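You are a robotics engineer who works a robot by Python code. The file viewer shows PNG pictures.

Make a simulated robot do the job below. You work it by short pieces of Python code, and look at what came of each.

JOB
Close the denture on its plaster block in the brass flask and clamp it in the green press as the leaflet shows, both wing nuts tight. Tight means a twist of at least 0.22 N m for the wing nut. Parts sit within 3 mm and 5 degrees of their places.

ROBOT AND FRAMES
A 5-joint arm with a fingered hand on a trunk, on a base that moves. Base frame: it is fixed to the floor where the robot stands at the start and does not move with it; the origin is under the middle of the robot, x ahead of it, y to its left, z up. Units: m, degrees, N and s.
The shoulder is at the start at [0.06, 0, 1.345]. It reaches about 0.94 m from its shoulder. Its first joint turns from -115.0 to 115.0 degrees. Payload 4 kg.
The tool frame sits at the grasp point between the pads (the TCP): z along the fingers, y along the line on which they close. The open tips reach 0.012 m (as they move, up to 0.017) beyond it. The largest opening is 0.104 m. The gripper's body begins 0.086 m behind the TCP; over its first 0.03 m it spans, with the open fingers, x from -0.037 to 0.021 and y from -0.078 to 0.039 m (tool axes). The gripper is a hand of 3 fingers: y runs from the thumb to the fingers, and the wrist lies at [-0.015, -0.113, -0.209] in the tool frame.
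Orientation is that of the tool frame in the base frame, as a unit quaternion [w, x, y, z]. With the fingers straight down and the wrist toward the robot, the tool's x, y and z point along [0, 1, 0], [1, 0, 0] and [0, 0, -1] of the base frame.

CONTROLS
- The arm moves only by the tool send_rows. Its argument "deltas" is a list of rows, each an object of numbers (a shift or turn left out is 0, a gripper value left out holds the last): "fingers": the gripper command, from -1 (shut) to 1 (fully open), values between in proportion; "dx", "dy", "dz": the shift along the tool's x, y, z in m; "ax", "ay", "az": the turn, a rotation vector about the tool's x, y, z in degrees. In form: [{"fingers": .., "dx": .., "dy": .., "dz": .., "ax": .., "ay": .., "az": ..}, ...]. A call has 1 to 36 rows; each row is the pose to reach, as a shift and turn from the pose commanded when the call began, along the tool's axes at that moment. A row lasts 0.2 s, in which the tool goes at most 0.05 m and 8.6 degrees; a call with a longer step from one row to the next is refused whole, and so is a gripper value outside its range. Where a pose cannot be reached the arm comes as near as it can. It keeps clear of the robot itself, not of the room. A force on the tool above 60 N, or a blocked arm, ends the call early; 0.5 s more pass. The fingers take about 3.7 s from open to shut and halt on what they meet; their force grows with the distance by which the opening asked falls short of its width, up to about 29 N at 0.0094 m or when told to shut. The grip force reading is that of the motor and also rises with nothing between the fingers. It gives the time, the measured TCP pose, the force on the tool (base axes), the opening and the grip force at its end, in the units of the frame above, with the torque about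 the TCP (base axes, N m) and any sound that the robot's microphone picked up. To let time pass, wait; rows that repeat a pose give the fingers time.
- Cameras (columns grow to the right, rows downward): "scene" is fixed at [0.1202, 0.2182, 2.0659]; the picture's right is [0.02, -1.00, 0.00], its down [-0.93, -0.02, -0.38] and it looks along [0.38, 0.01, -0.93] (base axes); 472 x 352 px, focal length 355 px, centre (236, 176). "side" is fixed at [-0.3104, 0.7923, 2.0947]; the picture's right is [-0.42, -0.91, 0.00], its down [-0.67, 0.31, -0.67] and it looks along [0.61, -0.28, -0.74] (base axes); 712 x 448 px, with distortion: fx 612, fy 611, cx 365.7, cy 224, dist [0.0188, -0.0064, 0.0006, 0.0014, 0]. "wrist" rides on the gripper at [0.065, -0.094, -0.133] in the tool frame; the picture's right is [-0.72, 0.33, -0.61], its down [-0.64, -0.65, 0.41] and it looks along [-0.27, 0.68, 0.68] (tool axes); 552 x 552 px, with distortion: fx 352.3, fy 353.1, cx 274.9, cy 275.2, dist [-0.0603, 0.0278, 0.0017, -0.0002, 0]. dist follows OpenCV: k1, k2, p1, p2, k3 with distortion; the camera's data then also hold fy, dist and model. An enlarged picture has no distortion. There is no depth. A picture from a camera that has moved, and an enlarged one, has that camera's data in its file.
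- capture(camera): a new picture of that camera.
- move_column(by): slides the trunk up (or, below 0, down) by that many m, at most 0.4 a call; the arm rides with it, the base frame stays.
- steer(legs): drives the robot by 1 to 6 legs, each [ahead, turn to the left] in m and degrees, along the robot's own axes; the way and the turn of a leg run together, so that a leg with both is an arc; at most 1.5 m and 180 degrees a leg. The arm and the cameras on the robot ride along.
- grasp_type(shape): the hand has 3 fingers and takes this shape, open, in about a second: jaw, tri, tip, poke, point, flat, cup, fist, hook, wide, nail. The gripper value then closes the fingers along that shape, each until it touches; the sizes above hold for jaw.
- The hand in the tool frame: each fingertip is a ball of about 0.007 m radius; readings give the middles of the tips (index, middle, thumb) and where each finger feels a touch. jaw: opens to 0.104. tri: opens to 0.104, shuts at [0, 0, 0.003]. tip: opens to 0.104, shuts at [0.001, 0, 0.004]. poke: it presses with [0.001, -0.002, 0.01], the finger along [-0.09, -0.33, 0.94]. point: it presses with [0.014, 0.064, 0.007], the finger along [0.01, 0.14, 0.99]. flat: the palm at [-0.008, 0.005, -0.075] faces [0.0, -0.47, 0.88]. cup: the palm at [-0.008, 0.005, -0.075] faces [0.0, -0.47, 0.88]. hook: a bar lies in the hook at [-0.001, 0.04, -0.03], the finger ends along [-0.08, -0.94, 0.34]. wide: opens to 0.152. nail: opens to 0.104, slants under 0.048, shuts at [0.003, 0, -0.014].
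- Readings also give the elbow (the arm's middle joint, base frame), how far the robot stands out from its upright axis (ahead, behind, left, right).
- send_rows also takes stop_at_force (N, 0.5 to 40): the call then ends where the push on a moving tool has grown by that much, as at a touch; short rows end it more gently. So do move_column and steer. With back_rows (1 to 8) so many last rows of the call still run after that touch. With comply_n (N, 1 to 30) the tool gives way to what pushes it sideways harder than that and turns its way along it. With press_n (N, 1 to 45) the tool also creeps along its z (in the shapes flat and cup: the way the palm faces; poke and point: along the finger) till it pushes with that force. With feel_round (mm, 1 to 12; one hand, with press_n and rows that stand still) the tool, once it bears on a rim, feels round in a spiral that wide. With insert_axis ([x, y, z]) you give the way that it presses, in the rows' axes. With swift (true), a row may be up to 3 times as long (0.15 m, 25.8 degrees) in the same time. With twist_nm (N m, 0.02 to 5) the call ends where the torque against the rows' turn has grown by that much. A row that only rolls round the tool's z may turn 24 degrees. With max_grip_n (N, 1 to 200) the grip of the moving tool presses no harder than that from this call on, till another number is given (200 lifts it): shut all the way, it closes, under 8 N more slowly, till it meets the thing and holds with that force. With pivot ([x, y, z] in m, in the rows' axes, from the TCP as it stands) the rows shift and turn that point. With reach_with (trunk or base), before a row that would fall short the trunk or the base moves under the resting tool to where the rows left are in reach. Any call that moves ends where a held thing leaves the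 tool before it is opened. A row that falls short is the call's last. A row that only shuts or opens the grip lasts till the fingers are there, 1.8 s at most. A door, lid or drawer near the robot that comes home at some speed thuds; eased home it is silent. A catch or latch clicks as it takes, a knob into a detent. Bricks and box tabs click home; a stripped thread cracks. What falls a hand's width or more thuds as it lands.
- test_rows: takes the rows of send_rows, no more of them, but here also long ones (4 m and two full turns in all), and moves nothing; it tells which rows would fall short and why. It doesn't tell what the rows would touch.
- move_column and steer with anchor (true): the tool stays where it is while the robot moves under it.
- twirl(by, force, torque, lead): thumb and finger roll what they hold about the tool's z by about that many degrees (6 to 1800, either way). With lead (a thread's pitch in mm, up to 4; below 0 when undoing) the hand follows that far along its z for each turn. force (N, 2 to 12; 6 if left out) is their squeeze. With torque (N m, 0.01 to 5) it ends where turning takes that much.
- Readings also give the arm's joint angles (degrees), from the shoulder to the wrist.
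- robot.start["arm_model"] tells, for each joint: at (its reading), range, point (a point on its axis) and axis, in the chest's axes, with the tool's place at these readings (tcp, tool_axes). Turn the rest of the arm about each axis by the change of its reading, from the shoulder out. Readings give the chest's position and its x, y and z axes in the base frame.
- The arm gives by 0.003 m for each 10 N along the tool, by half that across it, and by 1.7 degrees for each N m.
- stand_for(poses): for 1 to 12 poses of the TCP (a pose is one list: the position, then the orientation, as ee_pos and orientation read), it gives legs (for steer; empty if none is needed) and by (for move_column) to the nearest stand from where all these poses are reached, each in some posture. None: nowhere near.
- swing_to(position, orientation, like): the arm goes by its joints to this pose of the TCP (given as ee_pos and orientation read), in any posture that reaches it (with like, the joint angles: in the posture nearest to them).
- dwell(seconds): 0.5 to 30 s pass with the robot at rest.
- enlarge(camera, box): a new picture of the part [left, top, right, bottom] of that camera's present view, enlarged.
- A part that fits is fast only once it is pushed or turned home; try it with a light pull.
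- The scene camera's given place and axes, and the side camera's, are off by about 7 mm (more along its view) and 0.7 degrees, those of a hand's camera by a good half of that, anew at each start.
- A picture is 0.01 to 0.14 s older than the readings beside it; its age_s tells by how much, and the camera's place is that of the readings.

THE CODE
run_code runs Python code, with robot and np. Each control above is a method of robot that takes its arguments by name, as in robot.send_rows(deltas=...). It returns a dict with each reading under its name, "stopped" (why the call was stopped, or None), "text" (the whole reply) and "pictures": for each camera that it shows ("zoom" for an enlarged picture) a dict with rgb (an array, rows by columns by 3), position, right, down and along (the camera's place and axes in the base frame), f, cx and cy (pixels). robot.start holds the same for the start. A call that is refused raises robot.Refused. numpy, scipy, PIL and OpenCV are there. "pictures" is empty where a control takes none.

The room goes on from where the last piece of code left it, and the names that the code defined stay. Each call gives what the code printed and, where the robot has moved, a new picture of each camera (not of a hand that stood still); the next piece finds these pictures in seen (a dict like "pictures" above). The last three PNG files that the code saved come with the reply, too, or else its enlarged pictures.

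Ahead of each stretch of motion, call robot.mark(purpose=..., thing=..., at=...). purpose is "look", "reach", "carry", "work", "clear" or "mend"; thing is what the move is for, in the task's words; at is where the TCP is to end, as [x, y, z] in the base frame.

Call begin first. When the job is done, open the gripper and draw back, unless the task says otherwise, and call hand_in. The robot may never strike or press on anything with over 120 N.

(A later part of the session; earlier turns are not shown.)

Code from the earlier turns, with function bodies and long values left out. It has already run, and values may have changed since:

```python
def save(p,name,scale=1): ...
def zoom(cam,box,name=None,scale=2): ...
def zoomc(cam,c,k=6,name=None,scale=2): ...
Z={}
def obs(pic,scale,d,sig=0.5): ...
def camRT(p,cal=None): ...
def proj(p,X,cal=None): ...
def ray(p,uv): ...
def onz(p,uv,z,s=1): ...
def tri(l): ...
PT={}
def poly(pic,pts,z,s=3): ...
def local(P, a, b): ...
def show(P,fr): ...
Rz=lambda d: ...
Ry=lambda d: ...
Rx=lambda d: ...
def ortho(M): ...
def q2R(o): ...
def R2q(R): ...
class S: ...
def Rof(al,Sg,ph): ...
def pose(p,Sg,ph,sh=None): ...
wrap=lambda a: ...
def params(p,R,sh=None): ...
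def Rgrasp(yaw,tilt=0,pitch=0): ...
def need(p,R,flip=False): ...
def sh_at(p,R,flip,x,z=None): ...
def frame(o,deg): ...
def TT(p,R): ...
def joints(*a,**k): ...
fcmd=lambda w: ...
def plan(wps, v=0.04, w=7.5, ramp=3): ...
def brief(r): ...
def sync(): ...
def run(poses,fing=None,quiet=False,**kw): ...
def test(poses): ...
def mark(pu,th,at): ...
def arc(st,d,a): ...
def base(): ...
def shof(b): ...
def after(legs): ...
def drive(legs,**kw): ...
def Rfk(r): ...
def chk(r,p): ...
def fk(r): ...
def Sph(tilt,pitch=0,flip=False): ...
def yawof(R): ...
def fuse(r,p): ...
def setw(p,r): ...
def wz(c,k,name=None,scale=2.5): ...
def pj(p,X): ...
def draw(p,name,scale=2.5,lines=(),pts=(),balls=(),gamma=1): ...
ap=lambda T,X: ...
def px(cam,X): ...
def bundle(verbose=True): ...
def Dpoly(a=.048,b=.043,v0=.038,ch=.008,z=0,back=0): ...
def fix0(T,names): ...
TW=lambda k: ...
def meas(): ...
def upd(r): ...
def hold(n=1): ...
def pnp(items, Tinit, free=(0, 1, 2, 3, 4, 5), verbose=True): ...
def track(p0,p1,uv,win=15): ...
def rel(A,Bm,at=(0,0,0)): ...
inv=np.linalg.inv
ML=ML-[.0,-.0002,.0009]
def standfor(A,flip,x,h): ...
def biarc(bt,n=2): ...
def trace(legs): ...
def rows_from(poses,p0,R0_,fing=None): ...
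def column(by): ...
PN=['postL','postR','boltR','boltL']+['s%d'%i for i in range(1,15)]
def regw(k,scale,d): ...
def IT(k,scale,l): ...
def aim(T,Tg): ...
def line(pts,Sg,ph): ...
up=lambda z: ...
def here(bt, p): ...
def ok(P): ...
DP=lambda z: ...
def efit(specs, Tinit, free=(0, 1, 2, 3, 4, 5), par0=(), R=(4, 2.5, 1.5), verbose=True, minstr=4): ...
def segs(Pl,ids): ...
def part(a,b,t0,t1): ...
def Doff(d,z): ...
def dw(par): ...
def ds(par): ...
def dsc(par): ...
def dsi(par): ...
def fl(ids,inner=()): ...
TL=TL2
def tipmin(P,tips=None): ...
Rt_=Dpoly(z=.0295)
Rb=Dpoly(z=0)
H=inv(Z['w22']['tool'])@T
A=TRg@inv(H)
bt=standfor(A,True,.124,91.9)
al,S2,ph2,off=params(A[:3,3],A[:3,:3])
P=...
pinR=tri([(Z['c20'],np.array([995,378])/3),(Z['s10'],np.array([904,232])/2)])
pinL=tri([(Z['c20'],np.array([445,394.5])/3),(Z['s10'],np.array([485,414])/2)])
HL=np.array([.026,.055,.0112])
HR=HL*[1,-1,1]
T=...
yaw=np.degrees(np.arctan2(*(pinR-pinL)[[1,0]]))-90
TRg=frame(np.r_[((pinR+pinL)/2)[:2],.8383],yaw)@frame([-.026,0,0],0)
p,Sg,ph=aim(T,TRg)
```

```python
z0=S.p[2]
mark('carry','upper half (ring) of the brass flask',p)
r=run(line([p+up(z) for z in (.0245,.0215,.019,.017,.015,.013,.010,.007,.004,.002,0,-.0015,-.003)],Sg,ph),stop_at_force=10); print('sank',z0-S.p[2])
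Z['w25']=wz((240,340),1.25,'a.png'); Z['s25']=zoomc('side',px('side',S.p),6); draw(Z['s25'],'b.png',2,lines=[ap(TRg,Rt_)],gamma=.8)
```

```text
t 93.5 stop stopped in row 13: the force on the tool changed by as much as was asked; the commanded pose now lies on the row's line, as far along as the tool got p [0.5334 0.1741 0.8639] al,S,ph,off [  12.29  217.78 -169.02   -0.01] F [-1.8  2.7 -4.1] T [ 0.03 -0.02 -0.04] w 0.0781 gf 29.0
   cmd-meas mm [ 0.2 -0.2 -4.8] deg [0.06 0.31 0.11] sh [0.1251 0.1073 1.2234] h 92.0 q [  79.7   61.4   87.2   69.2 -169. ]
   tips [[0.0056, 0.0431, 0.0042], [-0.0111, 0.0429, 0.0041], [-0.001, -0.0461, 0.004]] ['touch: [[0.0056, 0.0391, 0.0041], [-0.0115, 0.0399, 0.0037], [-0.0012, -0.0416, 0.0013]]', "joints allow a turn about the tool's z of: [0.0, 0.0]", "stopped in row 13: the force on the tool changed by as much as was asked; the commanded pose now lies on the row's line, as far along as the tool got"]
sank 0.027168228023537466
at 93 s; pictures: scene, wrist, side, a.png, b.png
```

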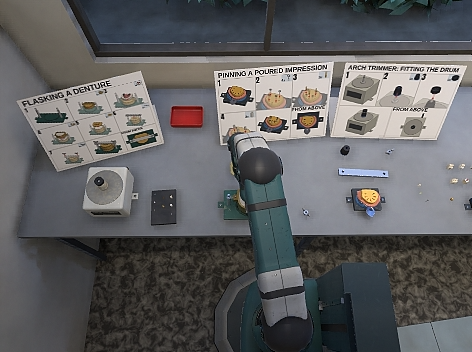

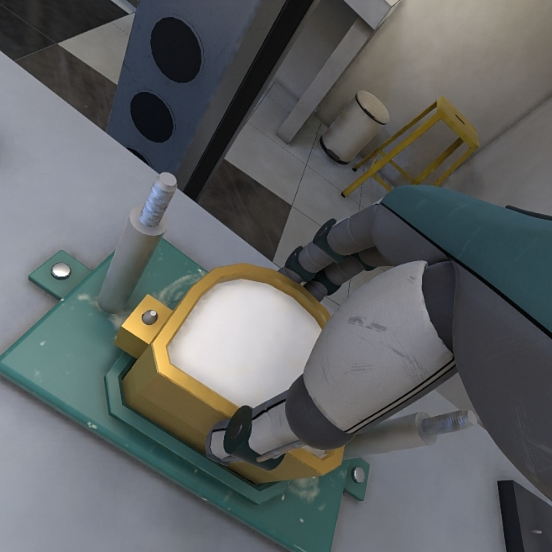

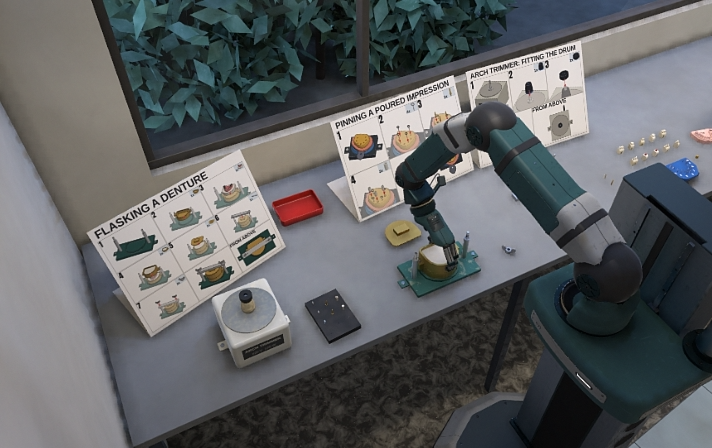

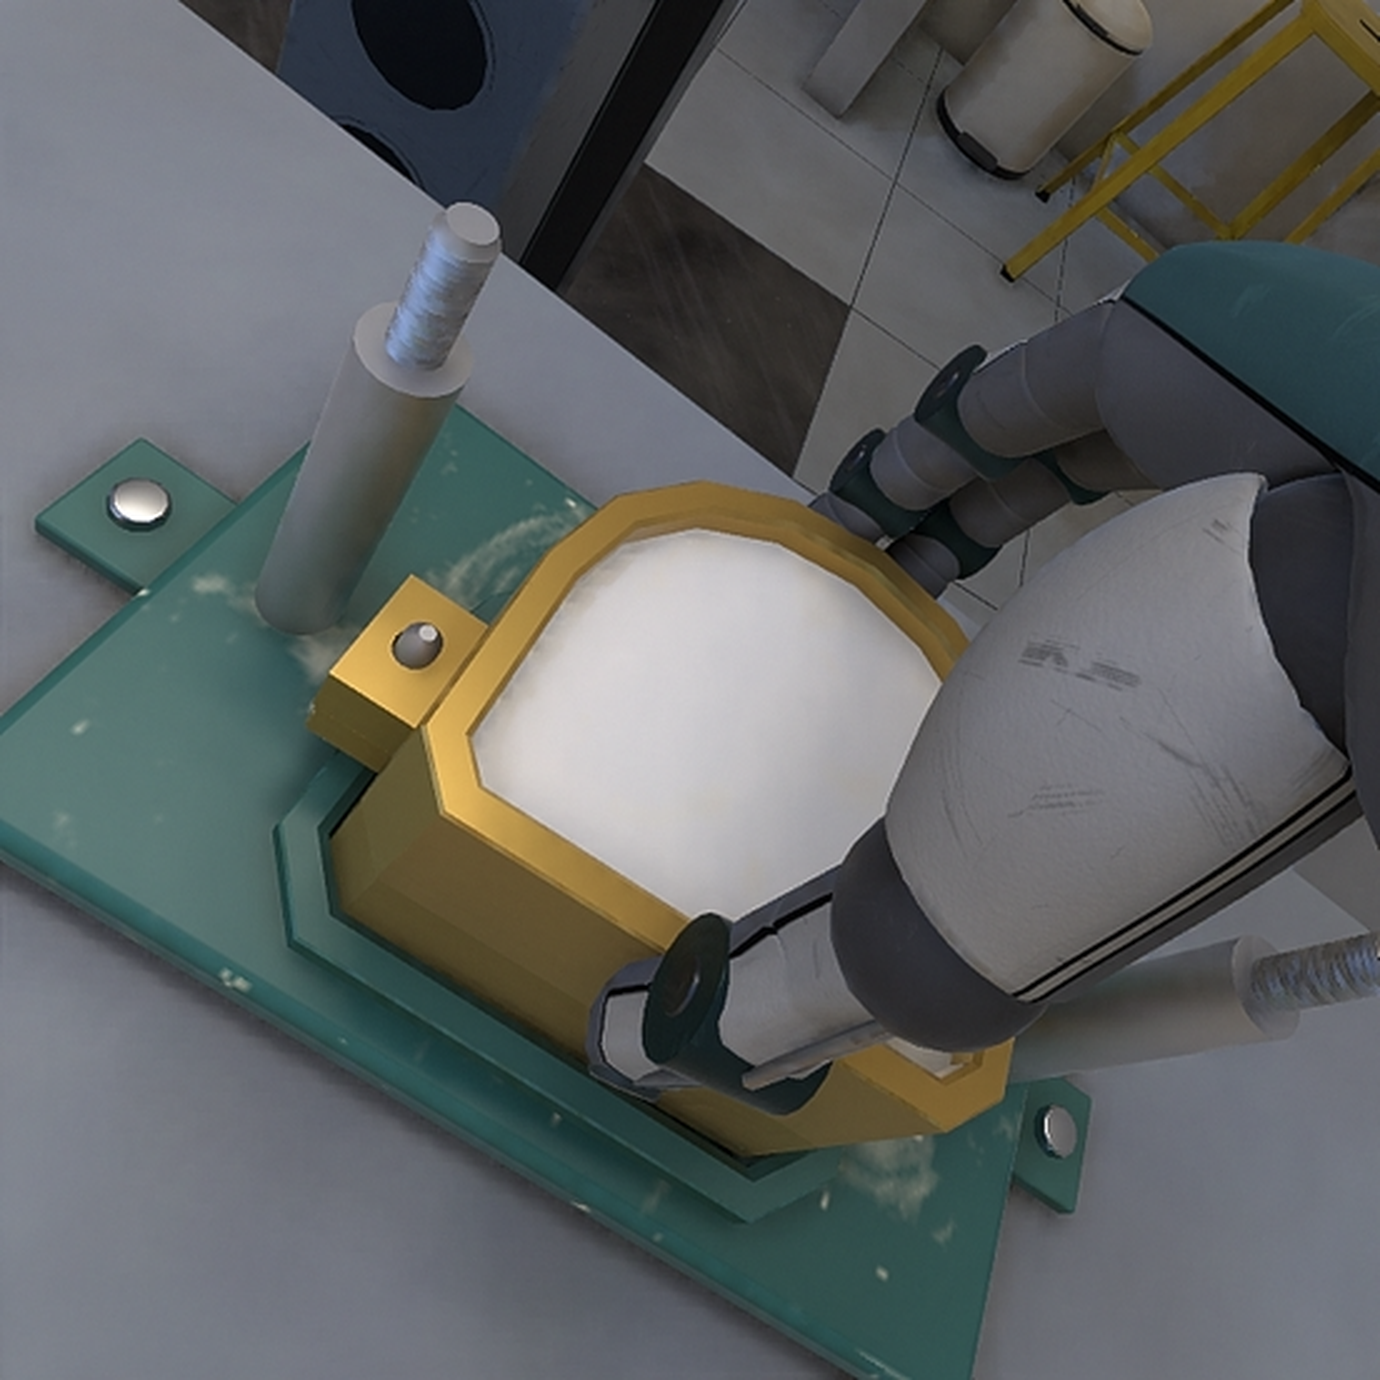

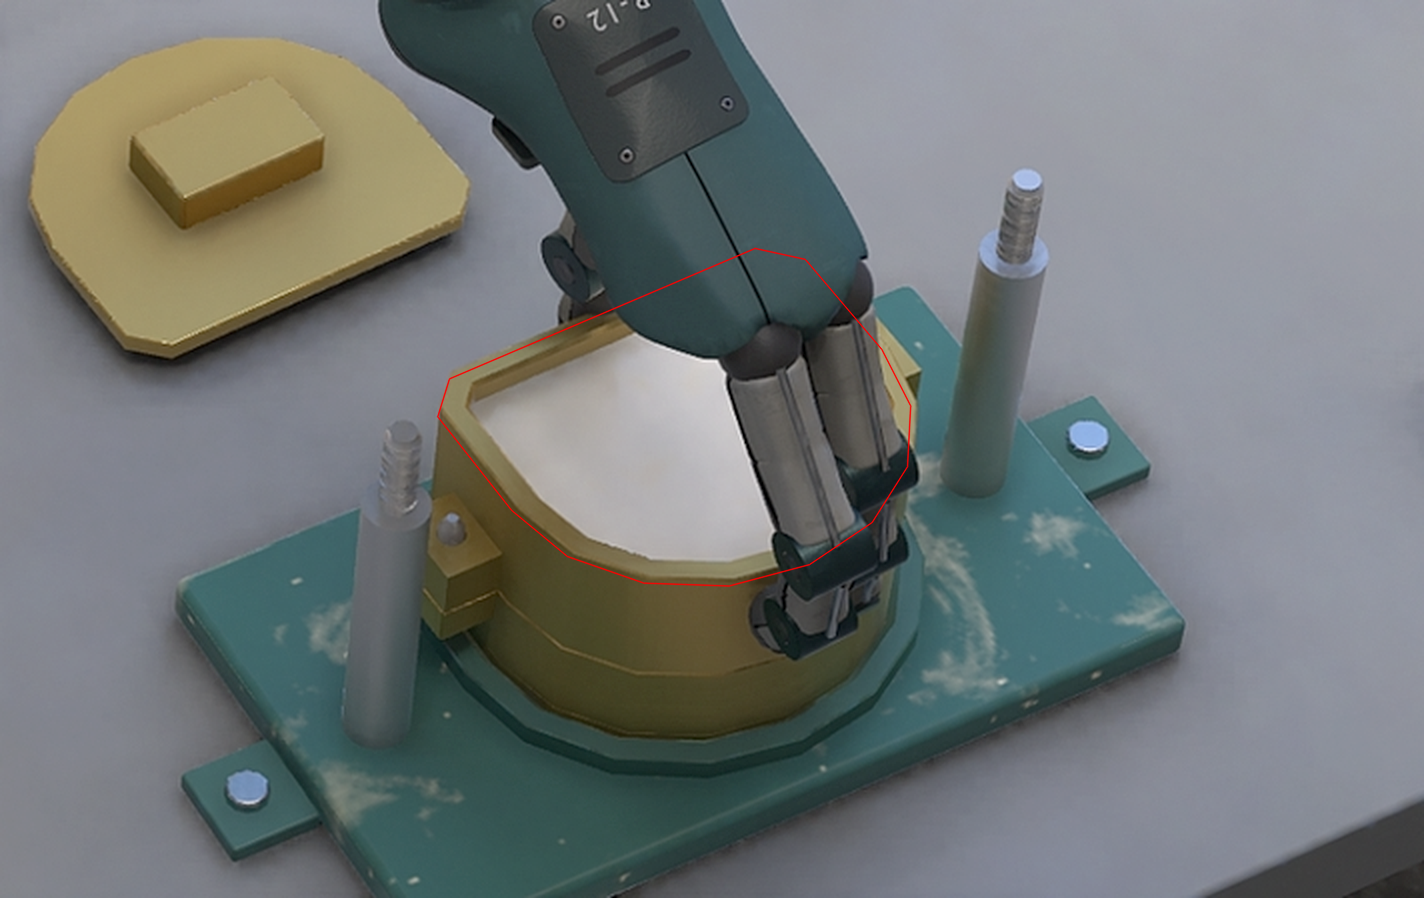

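```python
S1,ph1=Sph(-7)
pk=ap(TW('lid'),[.040,0,.020]); TLg=TRg@frame([0,0,.025],0)
def lidoff(y,pk=pk):
    b=np.array([base()[0]-(y-base()[1])*np.tan(np.radians(2)),y,92]); sh=shof(b); R=pose(pk,S1,ph1,sh); A=TLg@inv(TW('lid'))@TT(pk,R)
    return params(A[:3,3],A[:3,:3],sh)[3],yawof(R)-5.2,b
for y in (.10,.12,.14,.16): print(lidoff(y))
from scipy.optimize import brentq
bt=lidoff(brentq(lambda y:lidoff(y)[0],.05,.2))[2]; tg=here(bt,np.r_[pk[:2],.93]); print(bt,tg)
mark('clear','upper half (ring) of the brass flask',S.cp+up(.1))
run(hold(1),fing=fcmd(.095))
_,Sg,ph,_=params(S.cp,S.cR)
P=plan([(S.cp+up(.045),Sg,ph),(S.cp+up(.085),Sg,ph),(S.cp*.8+tg*.2+up(.10),Sg-10,ph+20),(S.cp*.2+tg*.8+up(.055),S1+12,ph1-25),(tg,S1,ph1)],v=.04,w=8.2); assert ok(P) and tipmin(P)>.035
mark('reach','lid of the brass flask',pk)
run(P,fing=[None]*4+[fcmd(.038)]*(len(P)-4))
drive([[bt[1]-base()[1],0]])
Z['w26']=wz((170,390),2); draw(Z['w26'],'a.png',2.5,lines=[ap(TW('lid'),Dpoly(z=.0092))])
Z['s26']=zoomc('side',px('side',S.p+[-.03,0,-.05]),4.5); draw(Z['s26'],'b.png',2,balls=[(x,.007) for x in ap(TT(S.p,S.R),S.tips)],gamma=.8)
```

```text
(np.float64(0.43568822927870554), np.float64(8.025841018116775), array([ 0.1254,  0.1   , 92.    ]))
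(np.float64(0.06480147020148457), np.float64(6.020248930165377), array([ 0.1247,  0.12  , 92.    ]))
(np.float64(-0.30144078639631244), np.float64(4.013638256460001), array([ 0.124,  0.14 , 92.   ]))
(np.float64(-0.6597841192268593), np.float64(2.0109233072062187), array([ 0.1233,  0.16  , 92.    ]))
[ 0.1245  0.1235 92.    ] [0.6959 0.1318 0.93  ]
t 94.6 stop None p [0.5336 0.1739 0.864 ] al,S,ph,off [  12.28  217.82 -169.09    0.  ] F [0.5 0.7 0.9] T [-0.02  0.   -0.03] w 0.0973 gf 0.1
   cmd-meas mm [-0.2  0.2 -0.1] deg [-0.04 -0.05 -0.03] sh [0.125  0.107  1.2235] h 92.0 q [  79.7   61.5   87.1   69.2 -169.1]
   tips [[0.0058, 0.0551, 0.004], [-0.0114, 0.055, 0.0036], [-0.0001, -0.0553, 0.0027]] ['mean force: [-0.73, 1.53, -0.26]', "joints allow a turn about the tool's z of: [0.0, 0.0]"]
27 rows [  79.6829   37.7455   88.0914  -10.7976 -169.0006    0.4652] [ 90.2898  59.7022 108.719   75.106  -11.5306   0.5508] True
t 100.3 stop None p [0.6979 0.131  0.9289] al,S,ph,off [  1.62 142.67 -11.58   0.05] F [-0.2 -0.1 -0.5] T [-0.02  0.01 -0.01] w 0.0367 gf 0.0
   cmd-meas mm [-2.   0.7  1.1] deg [-0.01 -0.23  0.02] sh [0.1251 0.1069 1.2235] h 92.0 q [ 90.3  44.9 108.2 -10.5 -11.5]
   tips [[0.0068, 0.0246, 0.0041], [-0.0104, 0.026, 0.004], [0.0, -0.0274, 0.0026]] ["joints allow a turn about the tool's z of: [0.0, 0.0]"]
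t 101.8 stop None p [0.6941 0.2059 0.9291] al,S,ph,off [  1.62 142.67 -11.65   0.04] F [ 0.2  0.1 -0.2] T [ 0.   -0.02  0.03] w 0.0367 gf 0.1
   cmd-meas mm [-2.   0.7  1.1] deg [-0.01 -0.23  0.02] sh [0.1219 0.182  1.225 ] h 92.0 q [ 90.3  44.9 108.3 -10.5 -11.6]
   tips [[0.0068, 0.0246, 0.0041], [-0.0104, 0.026, 0.004], [0.0, -0.0274, 0.0026]] []
   base [ 0.124  0.122 92.   ] planned [ 0.1245  0.1235 92.0115]
at 102 s; pictures: scene, wrist, side, a.png, b.png
```

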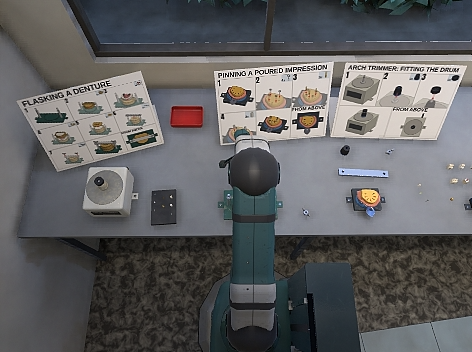

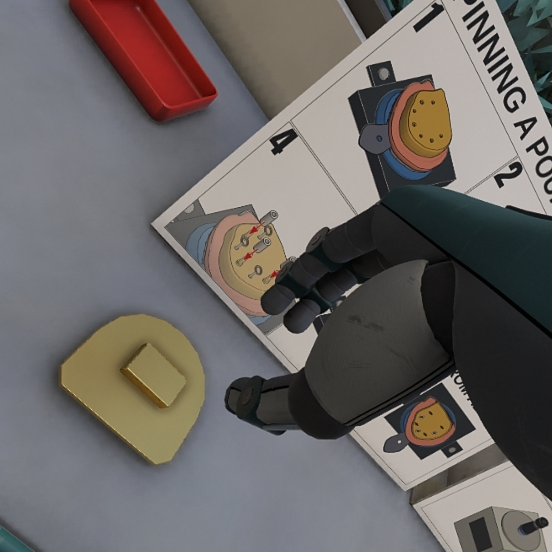

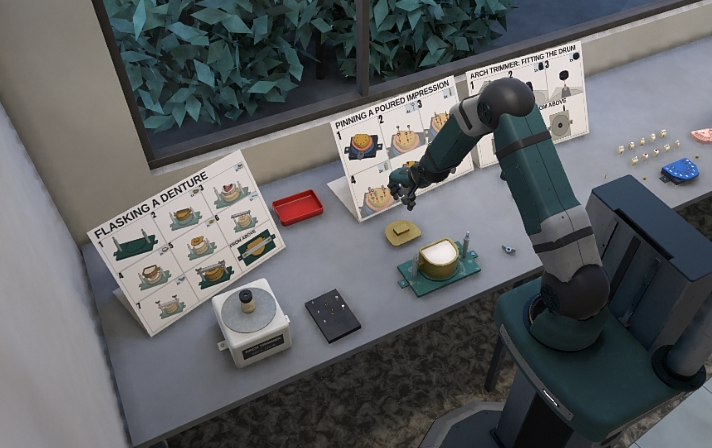

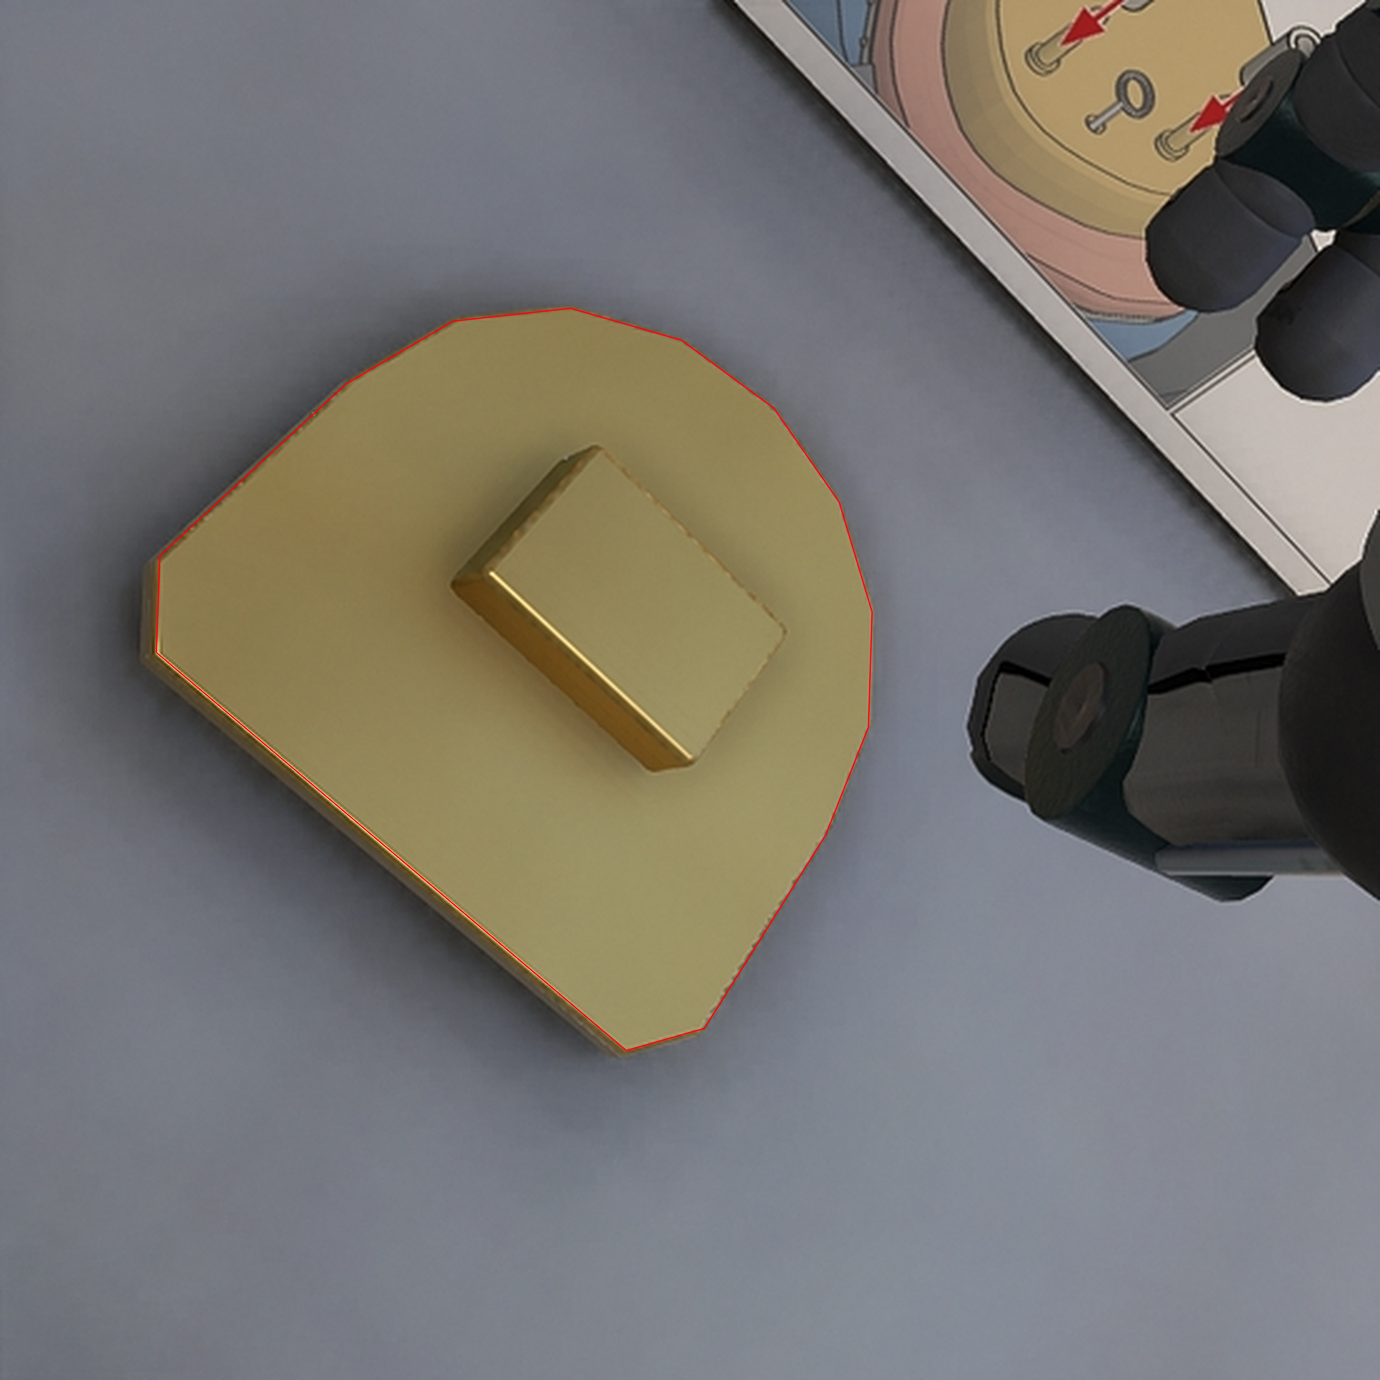

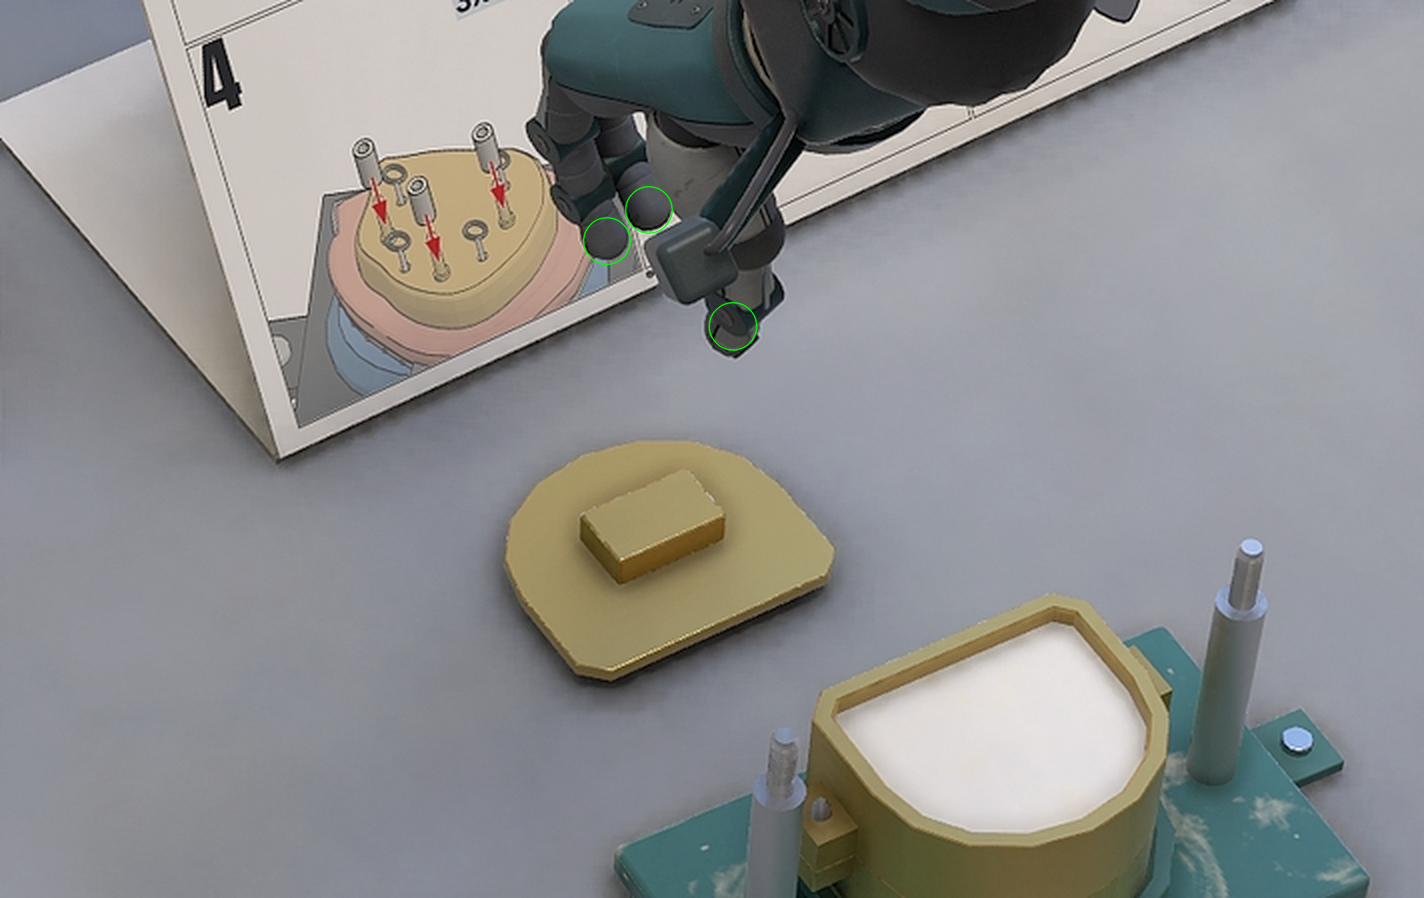

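```python
Z['s26b']=zoomc('side',(439,260),6)
S.cp=S.p.copy()
pg=ap(TW('lid'),[.041,0,0]); pg[2]=.8215
P=plan([(pg+up(.008),S1,ph1)],v=.028,ramp=3); assert ok(P); run(P)
S.cp=S.p.copy()
run(line([pg+up(z) for z in (.005,.003,.0015,0,-.001)],S1,ph1),stop_at_force=3)
print(ap(inv(TW('lid'))@TT(S.p,S.R),S.tips))
r=run(hold(1),fing=-1,max_grip_n=22)
print(ap(inv(TW('lid'))@TT(S.p,S.R),S.tips))
Z['w27']=wz((270,350),1.6); draw(Z['w27'],'a.png',2.5,lines=[ap(TW('lid'),Dpoly(z=.0092))],gamma=.8)
Z['s27']=zoomc('side',px('side',S.p),6); draw(Z['s27'],'b.png',2,lines=[ap(TW('lid'),Dpoly(z=.0092))],gamma=.8)
```

```text
6 rows [ 90.1694  46.1791 101.8779 -19.1951 -11.663    0.4686] [ 90.3501  59.7588 107.9759 -11.7132 -11.5306   0.4954] True
t 103.4 stop None p [0.6947 0.2099 0.8302] al,S,ph,off [  1.98 142.6  -11.4   -0.03] F [ 0.2 -0.1 -0.1] T [ 0.01 -0.02  0.03] w 0.0367 gf 0.0
   cmd-meas mm [-0.5 -1.9 -0.7] deg [-0.05 -0.16 -0.03] sh [0.1219 0.1824 1.225 ] h 92.0 q [ 90.   59.5 101.9 -18.8 -11.4]
   tips [[0.0068, 0.0246, 0.0041], [-0.0104, 0.026, 0.004], [0.0, -0.0274, 0.0026]] ["joints allow a turn about the tool's z of: [0.0, 0.0]"]
t 104.8 stop stopped in row 5: the force on the tool changed by as much as was asked; the commanded pose now lies on the row's line, as far along as the tool got p [0.6946 0.2081 0.8242] al,S,ph,off [  1.79 142.48 -11.59   0.03] F [-1.  -1.5  0.2] T [ 0.02 -0.03  0.04] w 0.0377 gf 0.0
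   cmd-meas mm [-0.3 -0.1 -3.7] deg [ 0.02 -0.04 -0.07] sh [0.1217 0.1824 1.225 ] h 92.0 q [ 90.2  60.4 101.5 -19.4 -11.5]
   tips [[0.0062, 0.0259, 0.0044], [-0.0104, 0.026, 0.004], [0.0, -0.0274, 0.0026]] ['touch: [[0.0096, 0.0267, 0.0118], -, -]', "joints allow a turn about the tool's z of: [0.0, 0.0]", "stopped in row 5: the force on the tool changed by as much as was asked; the commanded pose now lies on the row's line, as far along as the tool got"]
[[ 0.0665  0.0083  0.0182]
 [ 0.0683 -0.008   0.0207]
 [ 0.0141 -0.0031  0.0208]]
t 106.5 stop None p [0.6943 0.2079 0.824 ] al,S,ph,off [  1.78 142.53 -11.6    0.03] F [2.4 0.  0.6] T [-0.02 -0.01  0.01] w 0.0185 gf 22.0
   cmd-meas mm [0.3 0.2 0.2] deg [ 0.01 -0.05 -0.  ] sh [0.122  0.1823 1.225 ] h 92.0 q [ 90.2  60.4 101.6 -19.4 -11.5]
   tips [[0.0057, 0.0153, 0.0036], [-0.0112, 0.0138, 0.0044], [0.0012, -0.018, 0.0019]] ['mean force: [0.53, 0.29, 0.74]', 'touch: [[0.0057, 0.011, 0.0036], [-0.0103, 0.0099, 0.005], [0.0001, -0.0143, 0.0036]]', "joints allow a turn about the tool's z of: [0.0, 0.0]"]
[[ 0.0557  0.0067  0.0189]
 [ 0.0559 -0.0103  0.0202]
 [ 0.023  -0.001   0.0212]]
at 107 s; pictures: scene, wrist, side, a.png, b.png
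```

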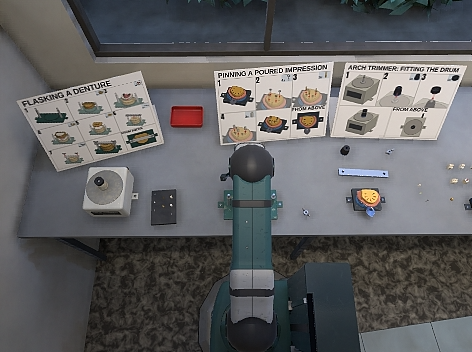

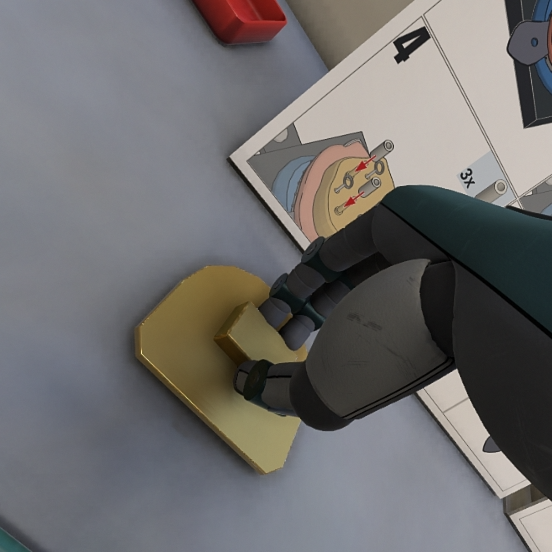

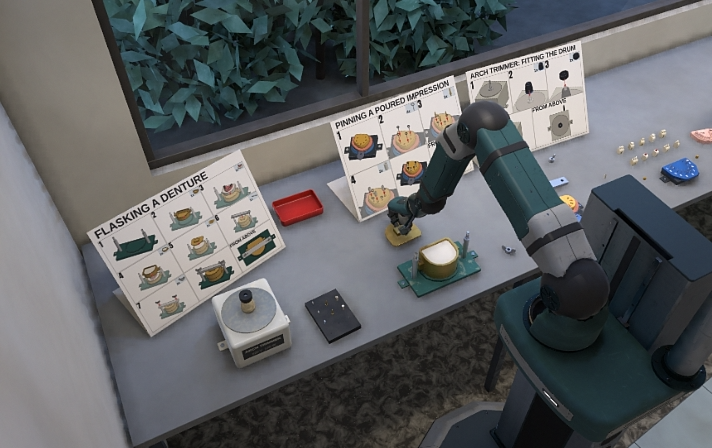

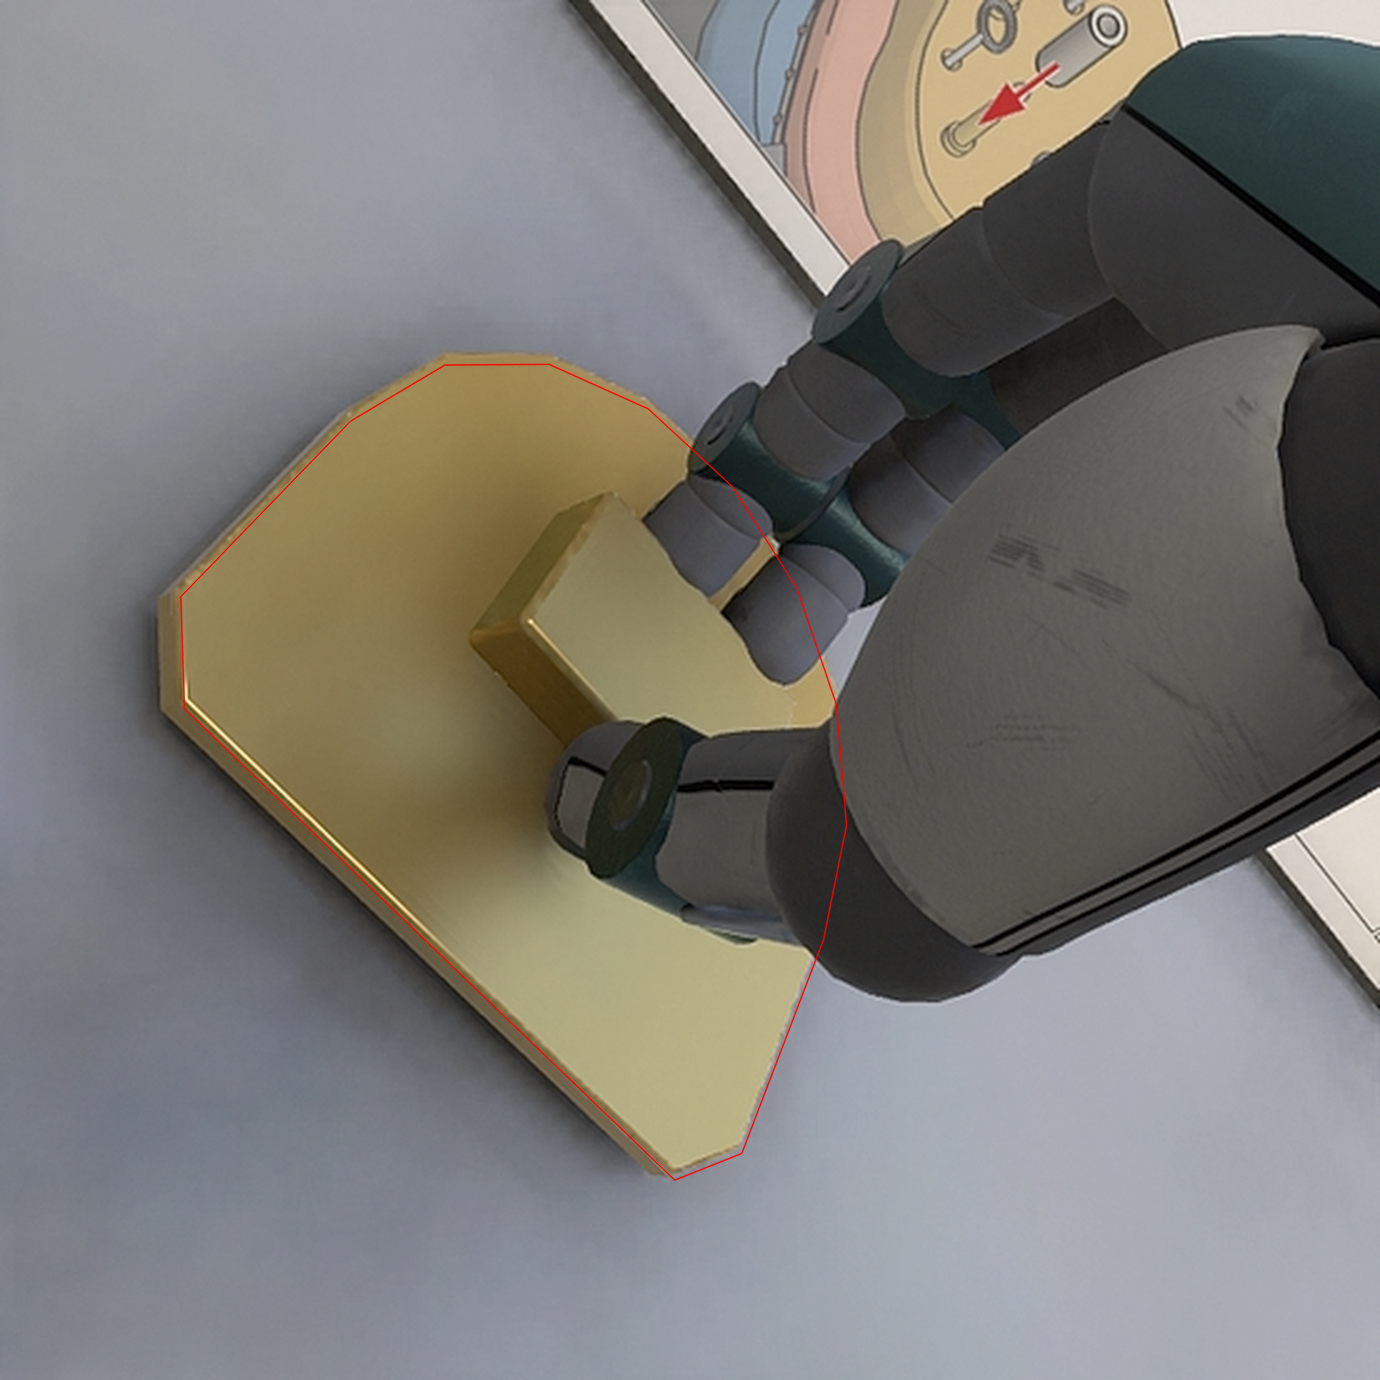

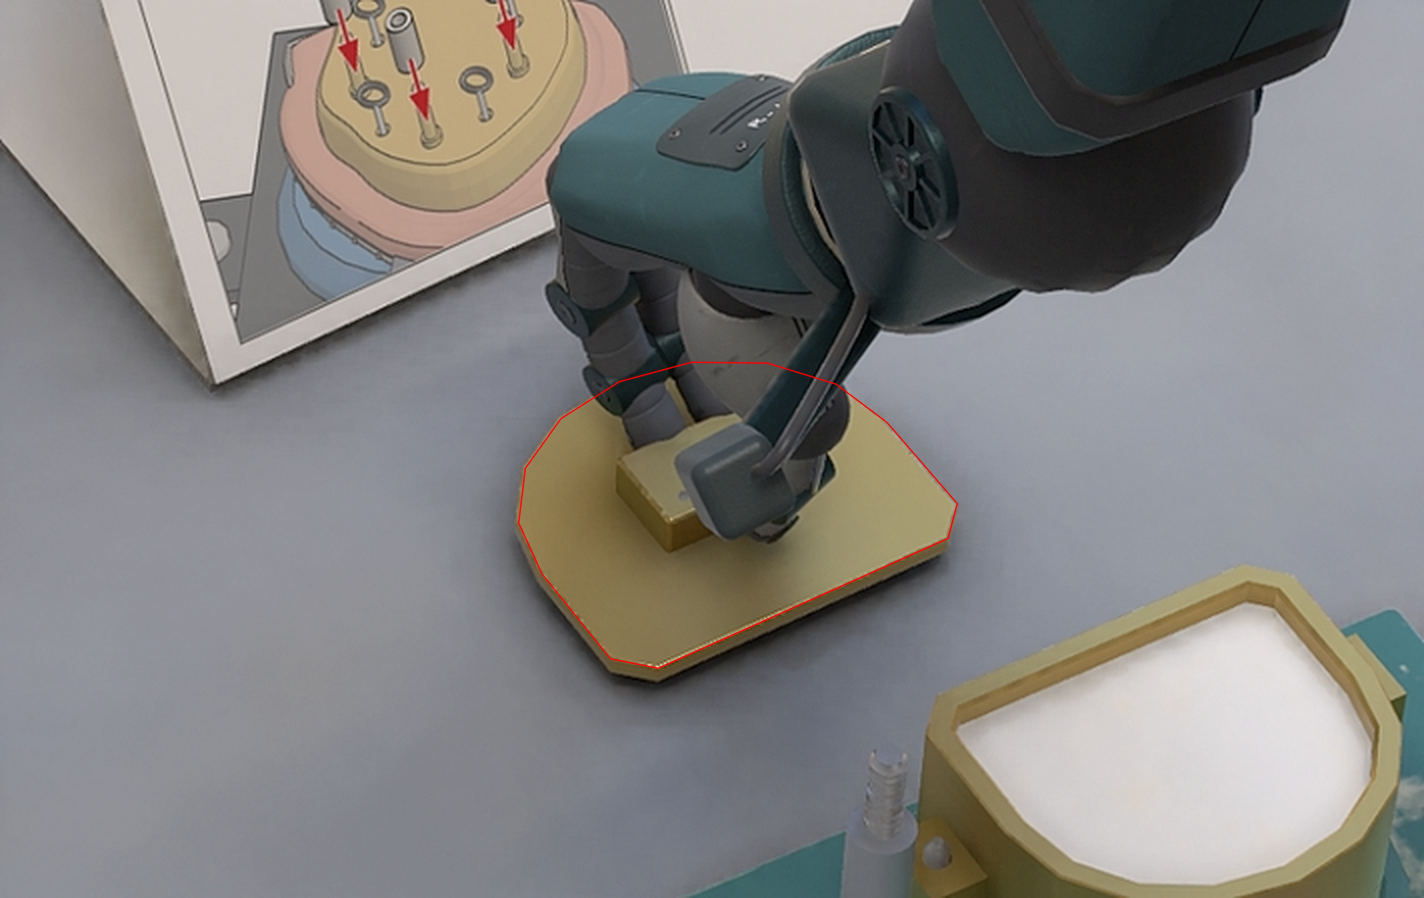

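```python
S1,ph1=Sph(-6,-4); print(S1,ph1)
p1=S.cp+[.0008,0,-.0019]
mark('reach','lid of the brass flask',p1)
run(hold(1),fing=fcmd(.027),quiet=True)
run(line([p1,p1],S1,ph1))
r=run(hold(1),fing=-1,max_grip_n=22)
print(ap(inv(TW('lid'))@TT(S.p,S.R),S.tips)); print(ap(inv(TW('lid'))@TT(S.p,S.R),r['touch']))
Z['w27']=wz((270,350),1.6); draw(Z['w27'],'a.png',2.5,gamma=.8)
```

```text
138.64509414835862 -9.100100105266225
t 108.1 stop None p [0.6943 0.2073 0.8245] al,S,ph,off [  1.56 138.91  -8.95  -0.  ] F [-1.4 -0.2  6.2] T [ 0.01  0.2  -0.02] w 0.0278 gf 0.1
   cmd-meas mm [ 1.1  0.8 -2.2] deg [-0.09 -0.27  0.19] sh [0.1217 0.1823 1.2239] h 92.0 q [ 90.4  60.7 103.7 -25.5  -8.9]
   tips [[0.0062, 0.0199, 0.004], [-0.0112, 0.0202, 0.0043], [0.0002, -0.0218, 0.0035]] ['touch: [-, -, [0.0039, -0.0243, 0.0127]]', "joints allow a turn about the tool's z of: [0.0, 0.0]"]
t 109.2 stop None p [0.6943 0.2071 0.8243] al,S,ph,off [  1.54 138.84  -8.91   0.02] F [-1.7  0.9  5.1] T [0.01 0.11 0.  ] w 0.0189 gf 21.9
   cmd-meas mm [ 1.1  1.  -2. ] deg [-0.13 -0.2   0.23] sh [0.1217 0.1822 1.2238] h 92.0 q [ 90.4  60.7 103.7 -25.6  -8.9]
   tips [[0.0064, 0.0149, 0.0039], [-0.0102, 0.0139, 0.0037], [-0.0004, -0.0179, 0.0029]] ['mean force: [-1.42, 0.25, 5.82]', 'touch: [[0.0058, 0.0114, 0.0034], [-0.0105, 0.0102, 0.0037], [-0.0001, -0.0143, 0.0037]]', "joints allow a turn about the tool's z of: [0.0, 0.0]"]
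[[ 0.0557  0.006   0.0199]
 [ 0.0556 -0.0105  0.0218]
 [ 0.0234 -0.0027  0.0195]]
[[ 0.0522  0.0052  0.0203]
 [ 0.052  -0.0111  0.0216]
 [ 0.027  -0.0022  0.0189]]
at 109 s; pictures: scene, wrist, side, a.png
```

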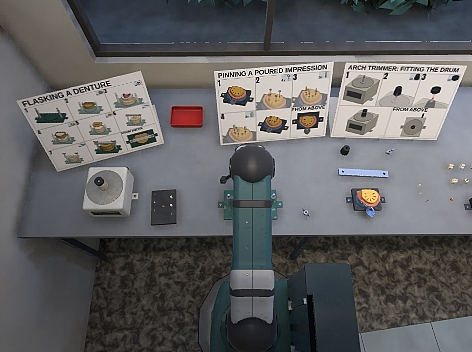

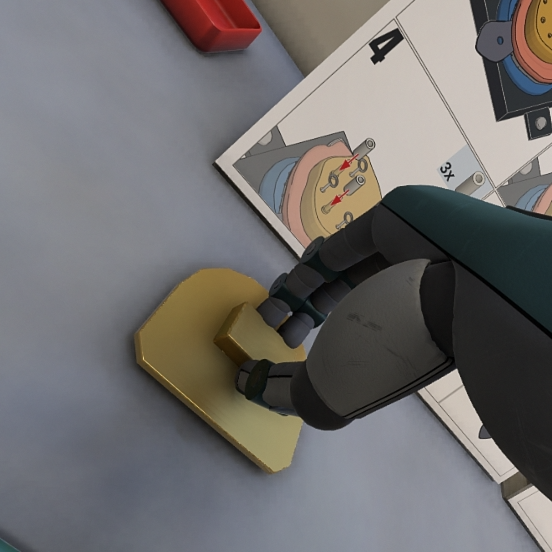

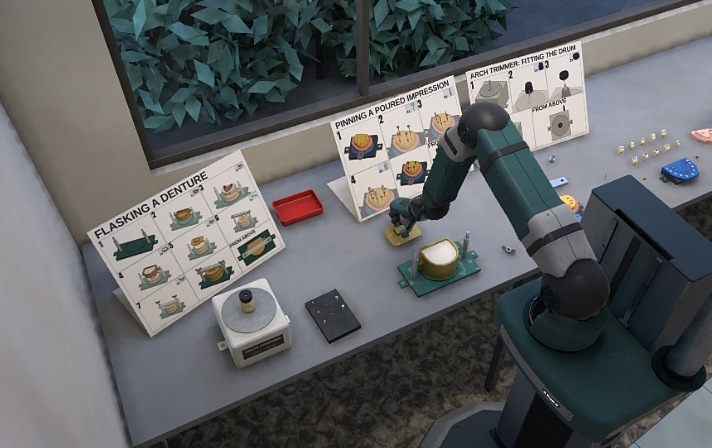

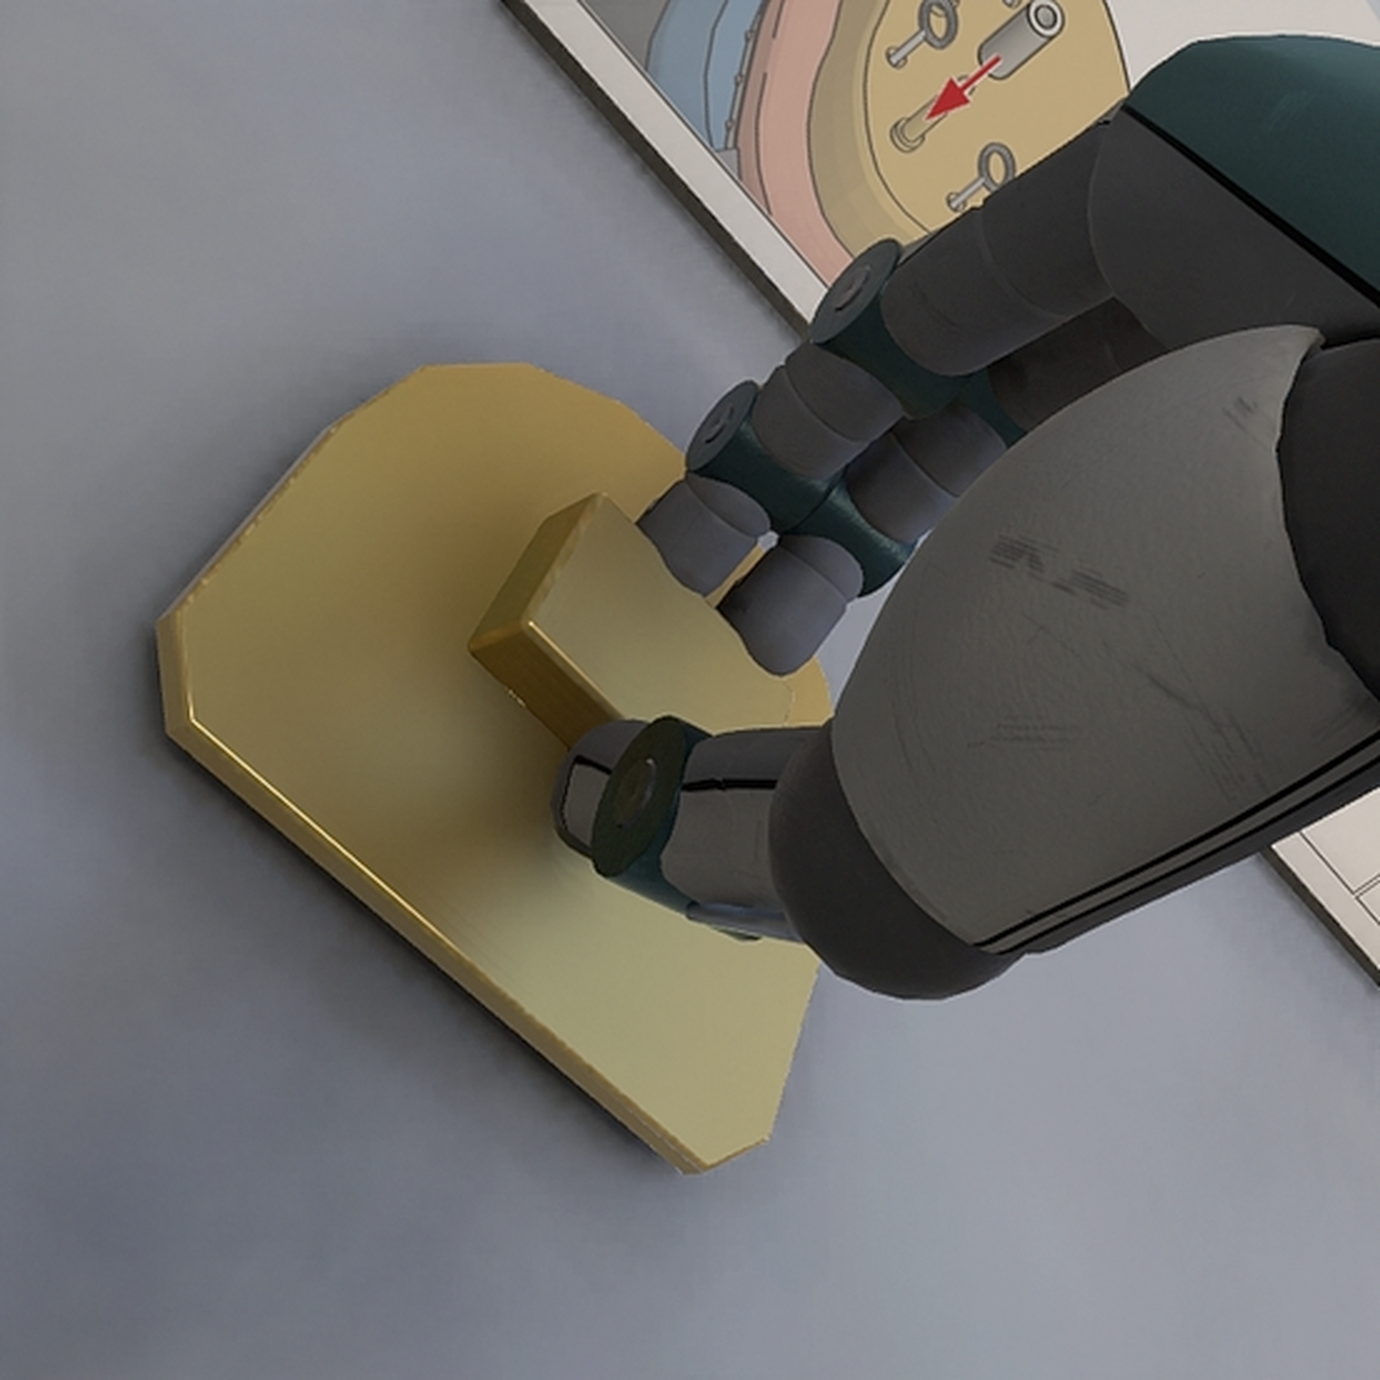

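```python
mark('carry','lid of the brass flask',ap(TLg,[.04,0,.023]))
uvt=np.array([(191,718),(530,624),(470,647),(600,493),(703,1169),(160,622)])/2.5
run(line([S.cp+up(z) for z in (.002,.005,.009,.013,.016)],S1,ph1))
Z['w28']=wz((270,350),1.6); t=track(Z['w27'],Z['w28'],uvt,25); print(t[:,:2]-uvt,t[:,2]); draw(Z['w28'],'a.png',2.5,gamma=.8)
```

```text
t 110.6 stop None p [0.6952 0.2068 0.8368] al,S,ph,off [  1.57 138.81  -9.04   0.03] F [ 0.4  0.  -5.5] T [-0.01 -0.02 -0.01] w 0.018 gf 21.5
   cmd-meas mm [0.2 1.3 1.5] deg [-0.06 -0.16  0.11] sh [0.1241 0.1816 1.223 ] h 92.0 q [ 90.4  58.6 105.  -24.8  -9. ]
   tips [[0.0064, 0.0149, 0.0039], [-0.0102, 0.0139, 0.0037], [-0.0005, -0.0181, 0.003]] ['touch: [[0.0055, 0.0115, 0.0029], [-0.0118, 0.0096, 0.0031], [0.0001, -0.0126, 0.004]]', "joints allow a turn about the tool's z of: [0.0, 0.0]"]
[[-2.9375  3.9375]
 [-2.6875  2.4375]
 [-1.5625  2.4375]
 [-2.0625  1.8125]
 [-0.1875  0.5625]
 [-3.4375  4.5625]] [0.9824 0.995  0.989  0.9743 0.9584 0.9044]
at 111 s; pictures: scene, wrist, side, a.png
```

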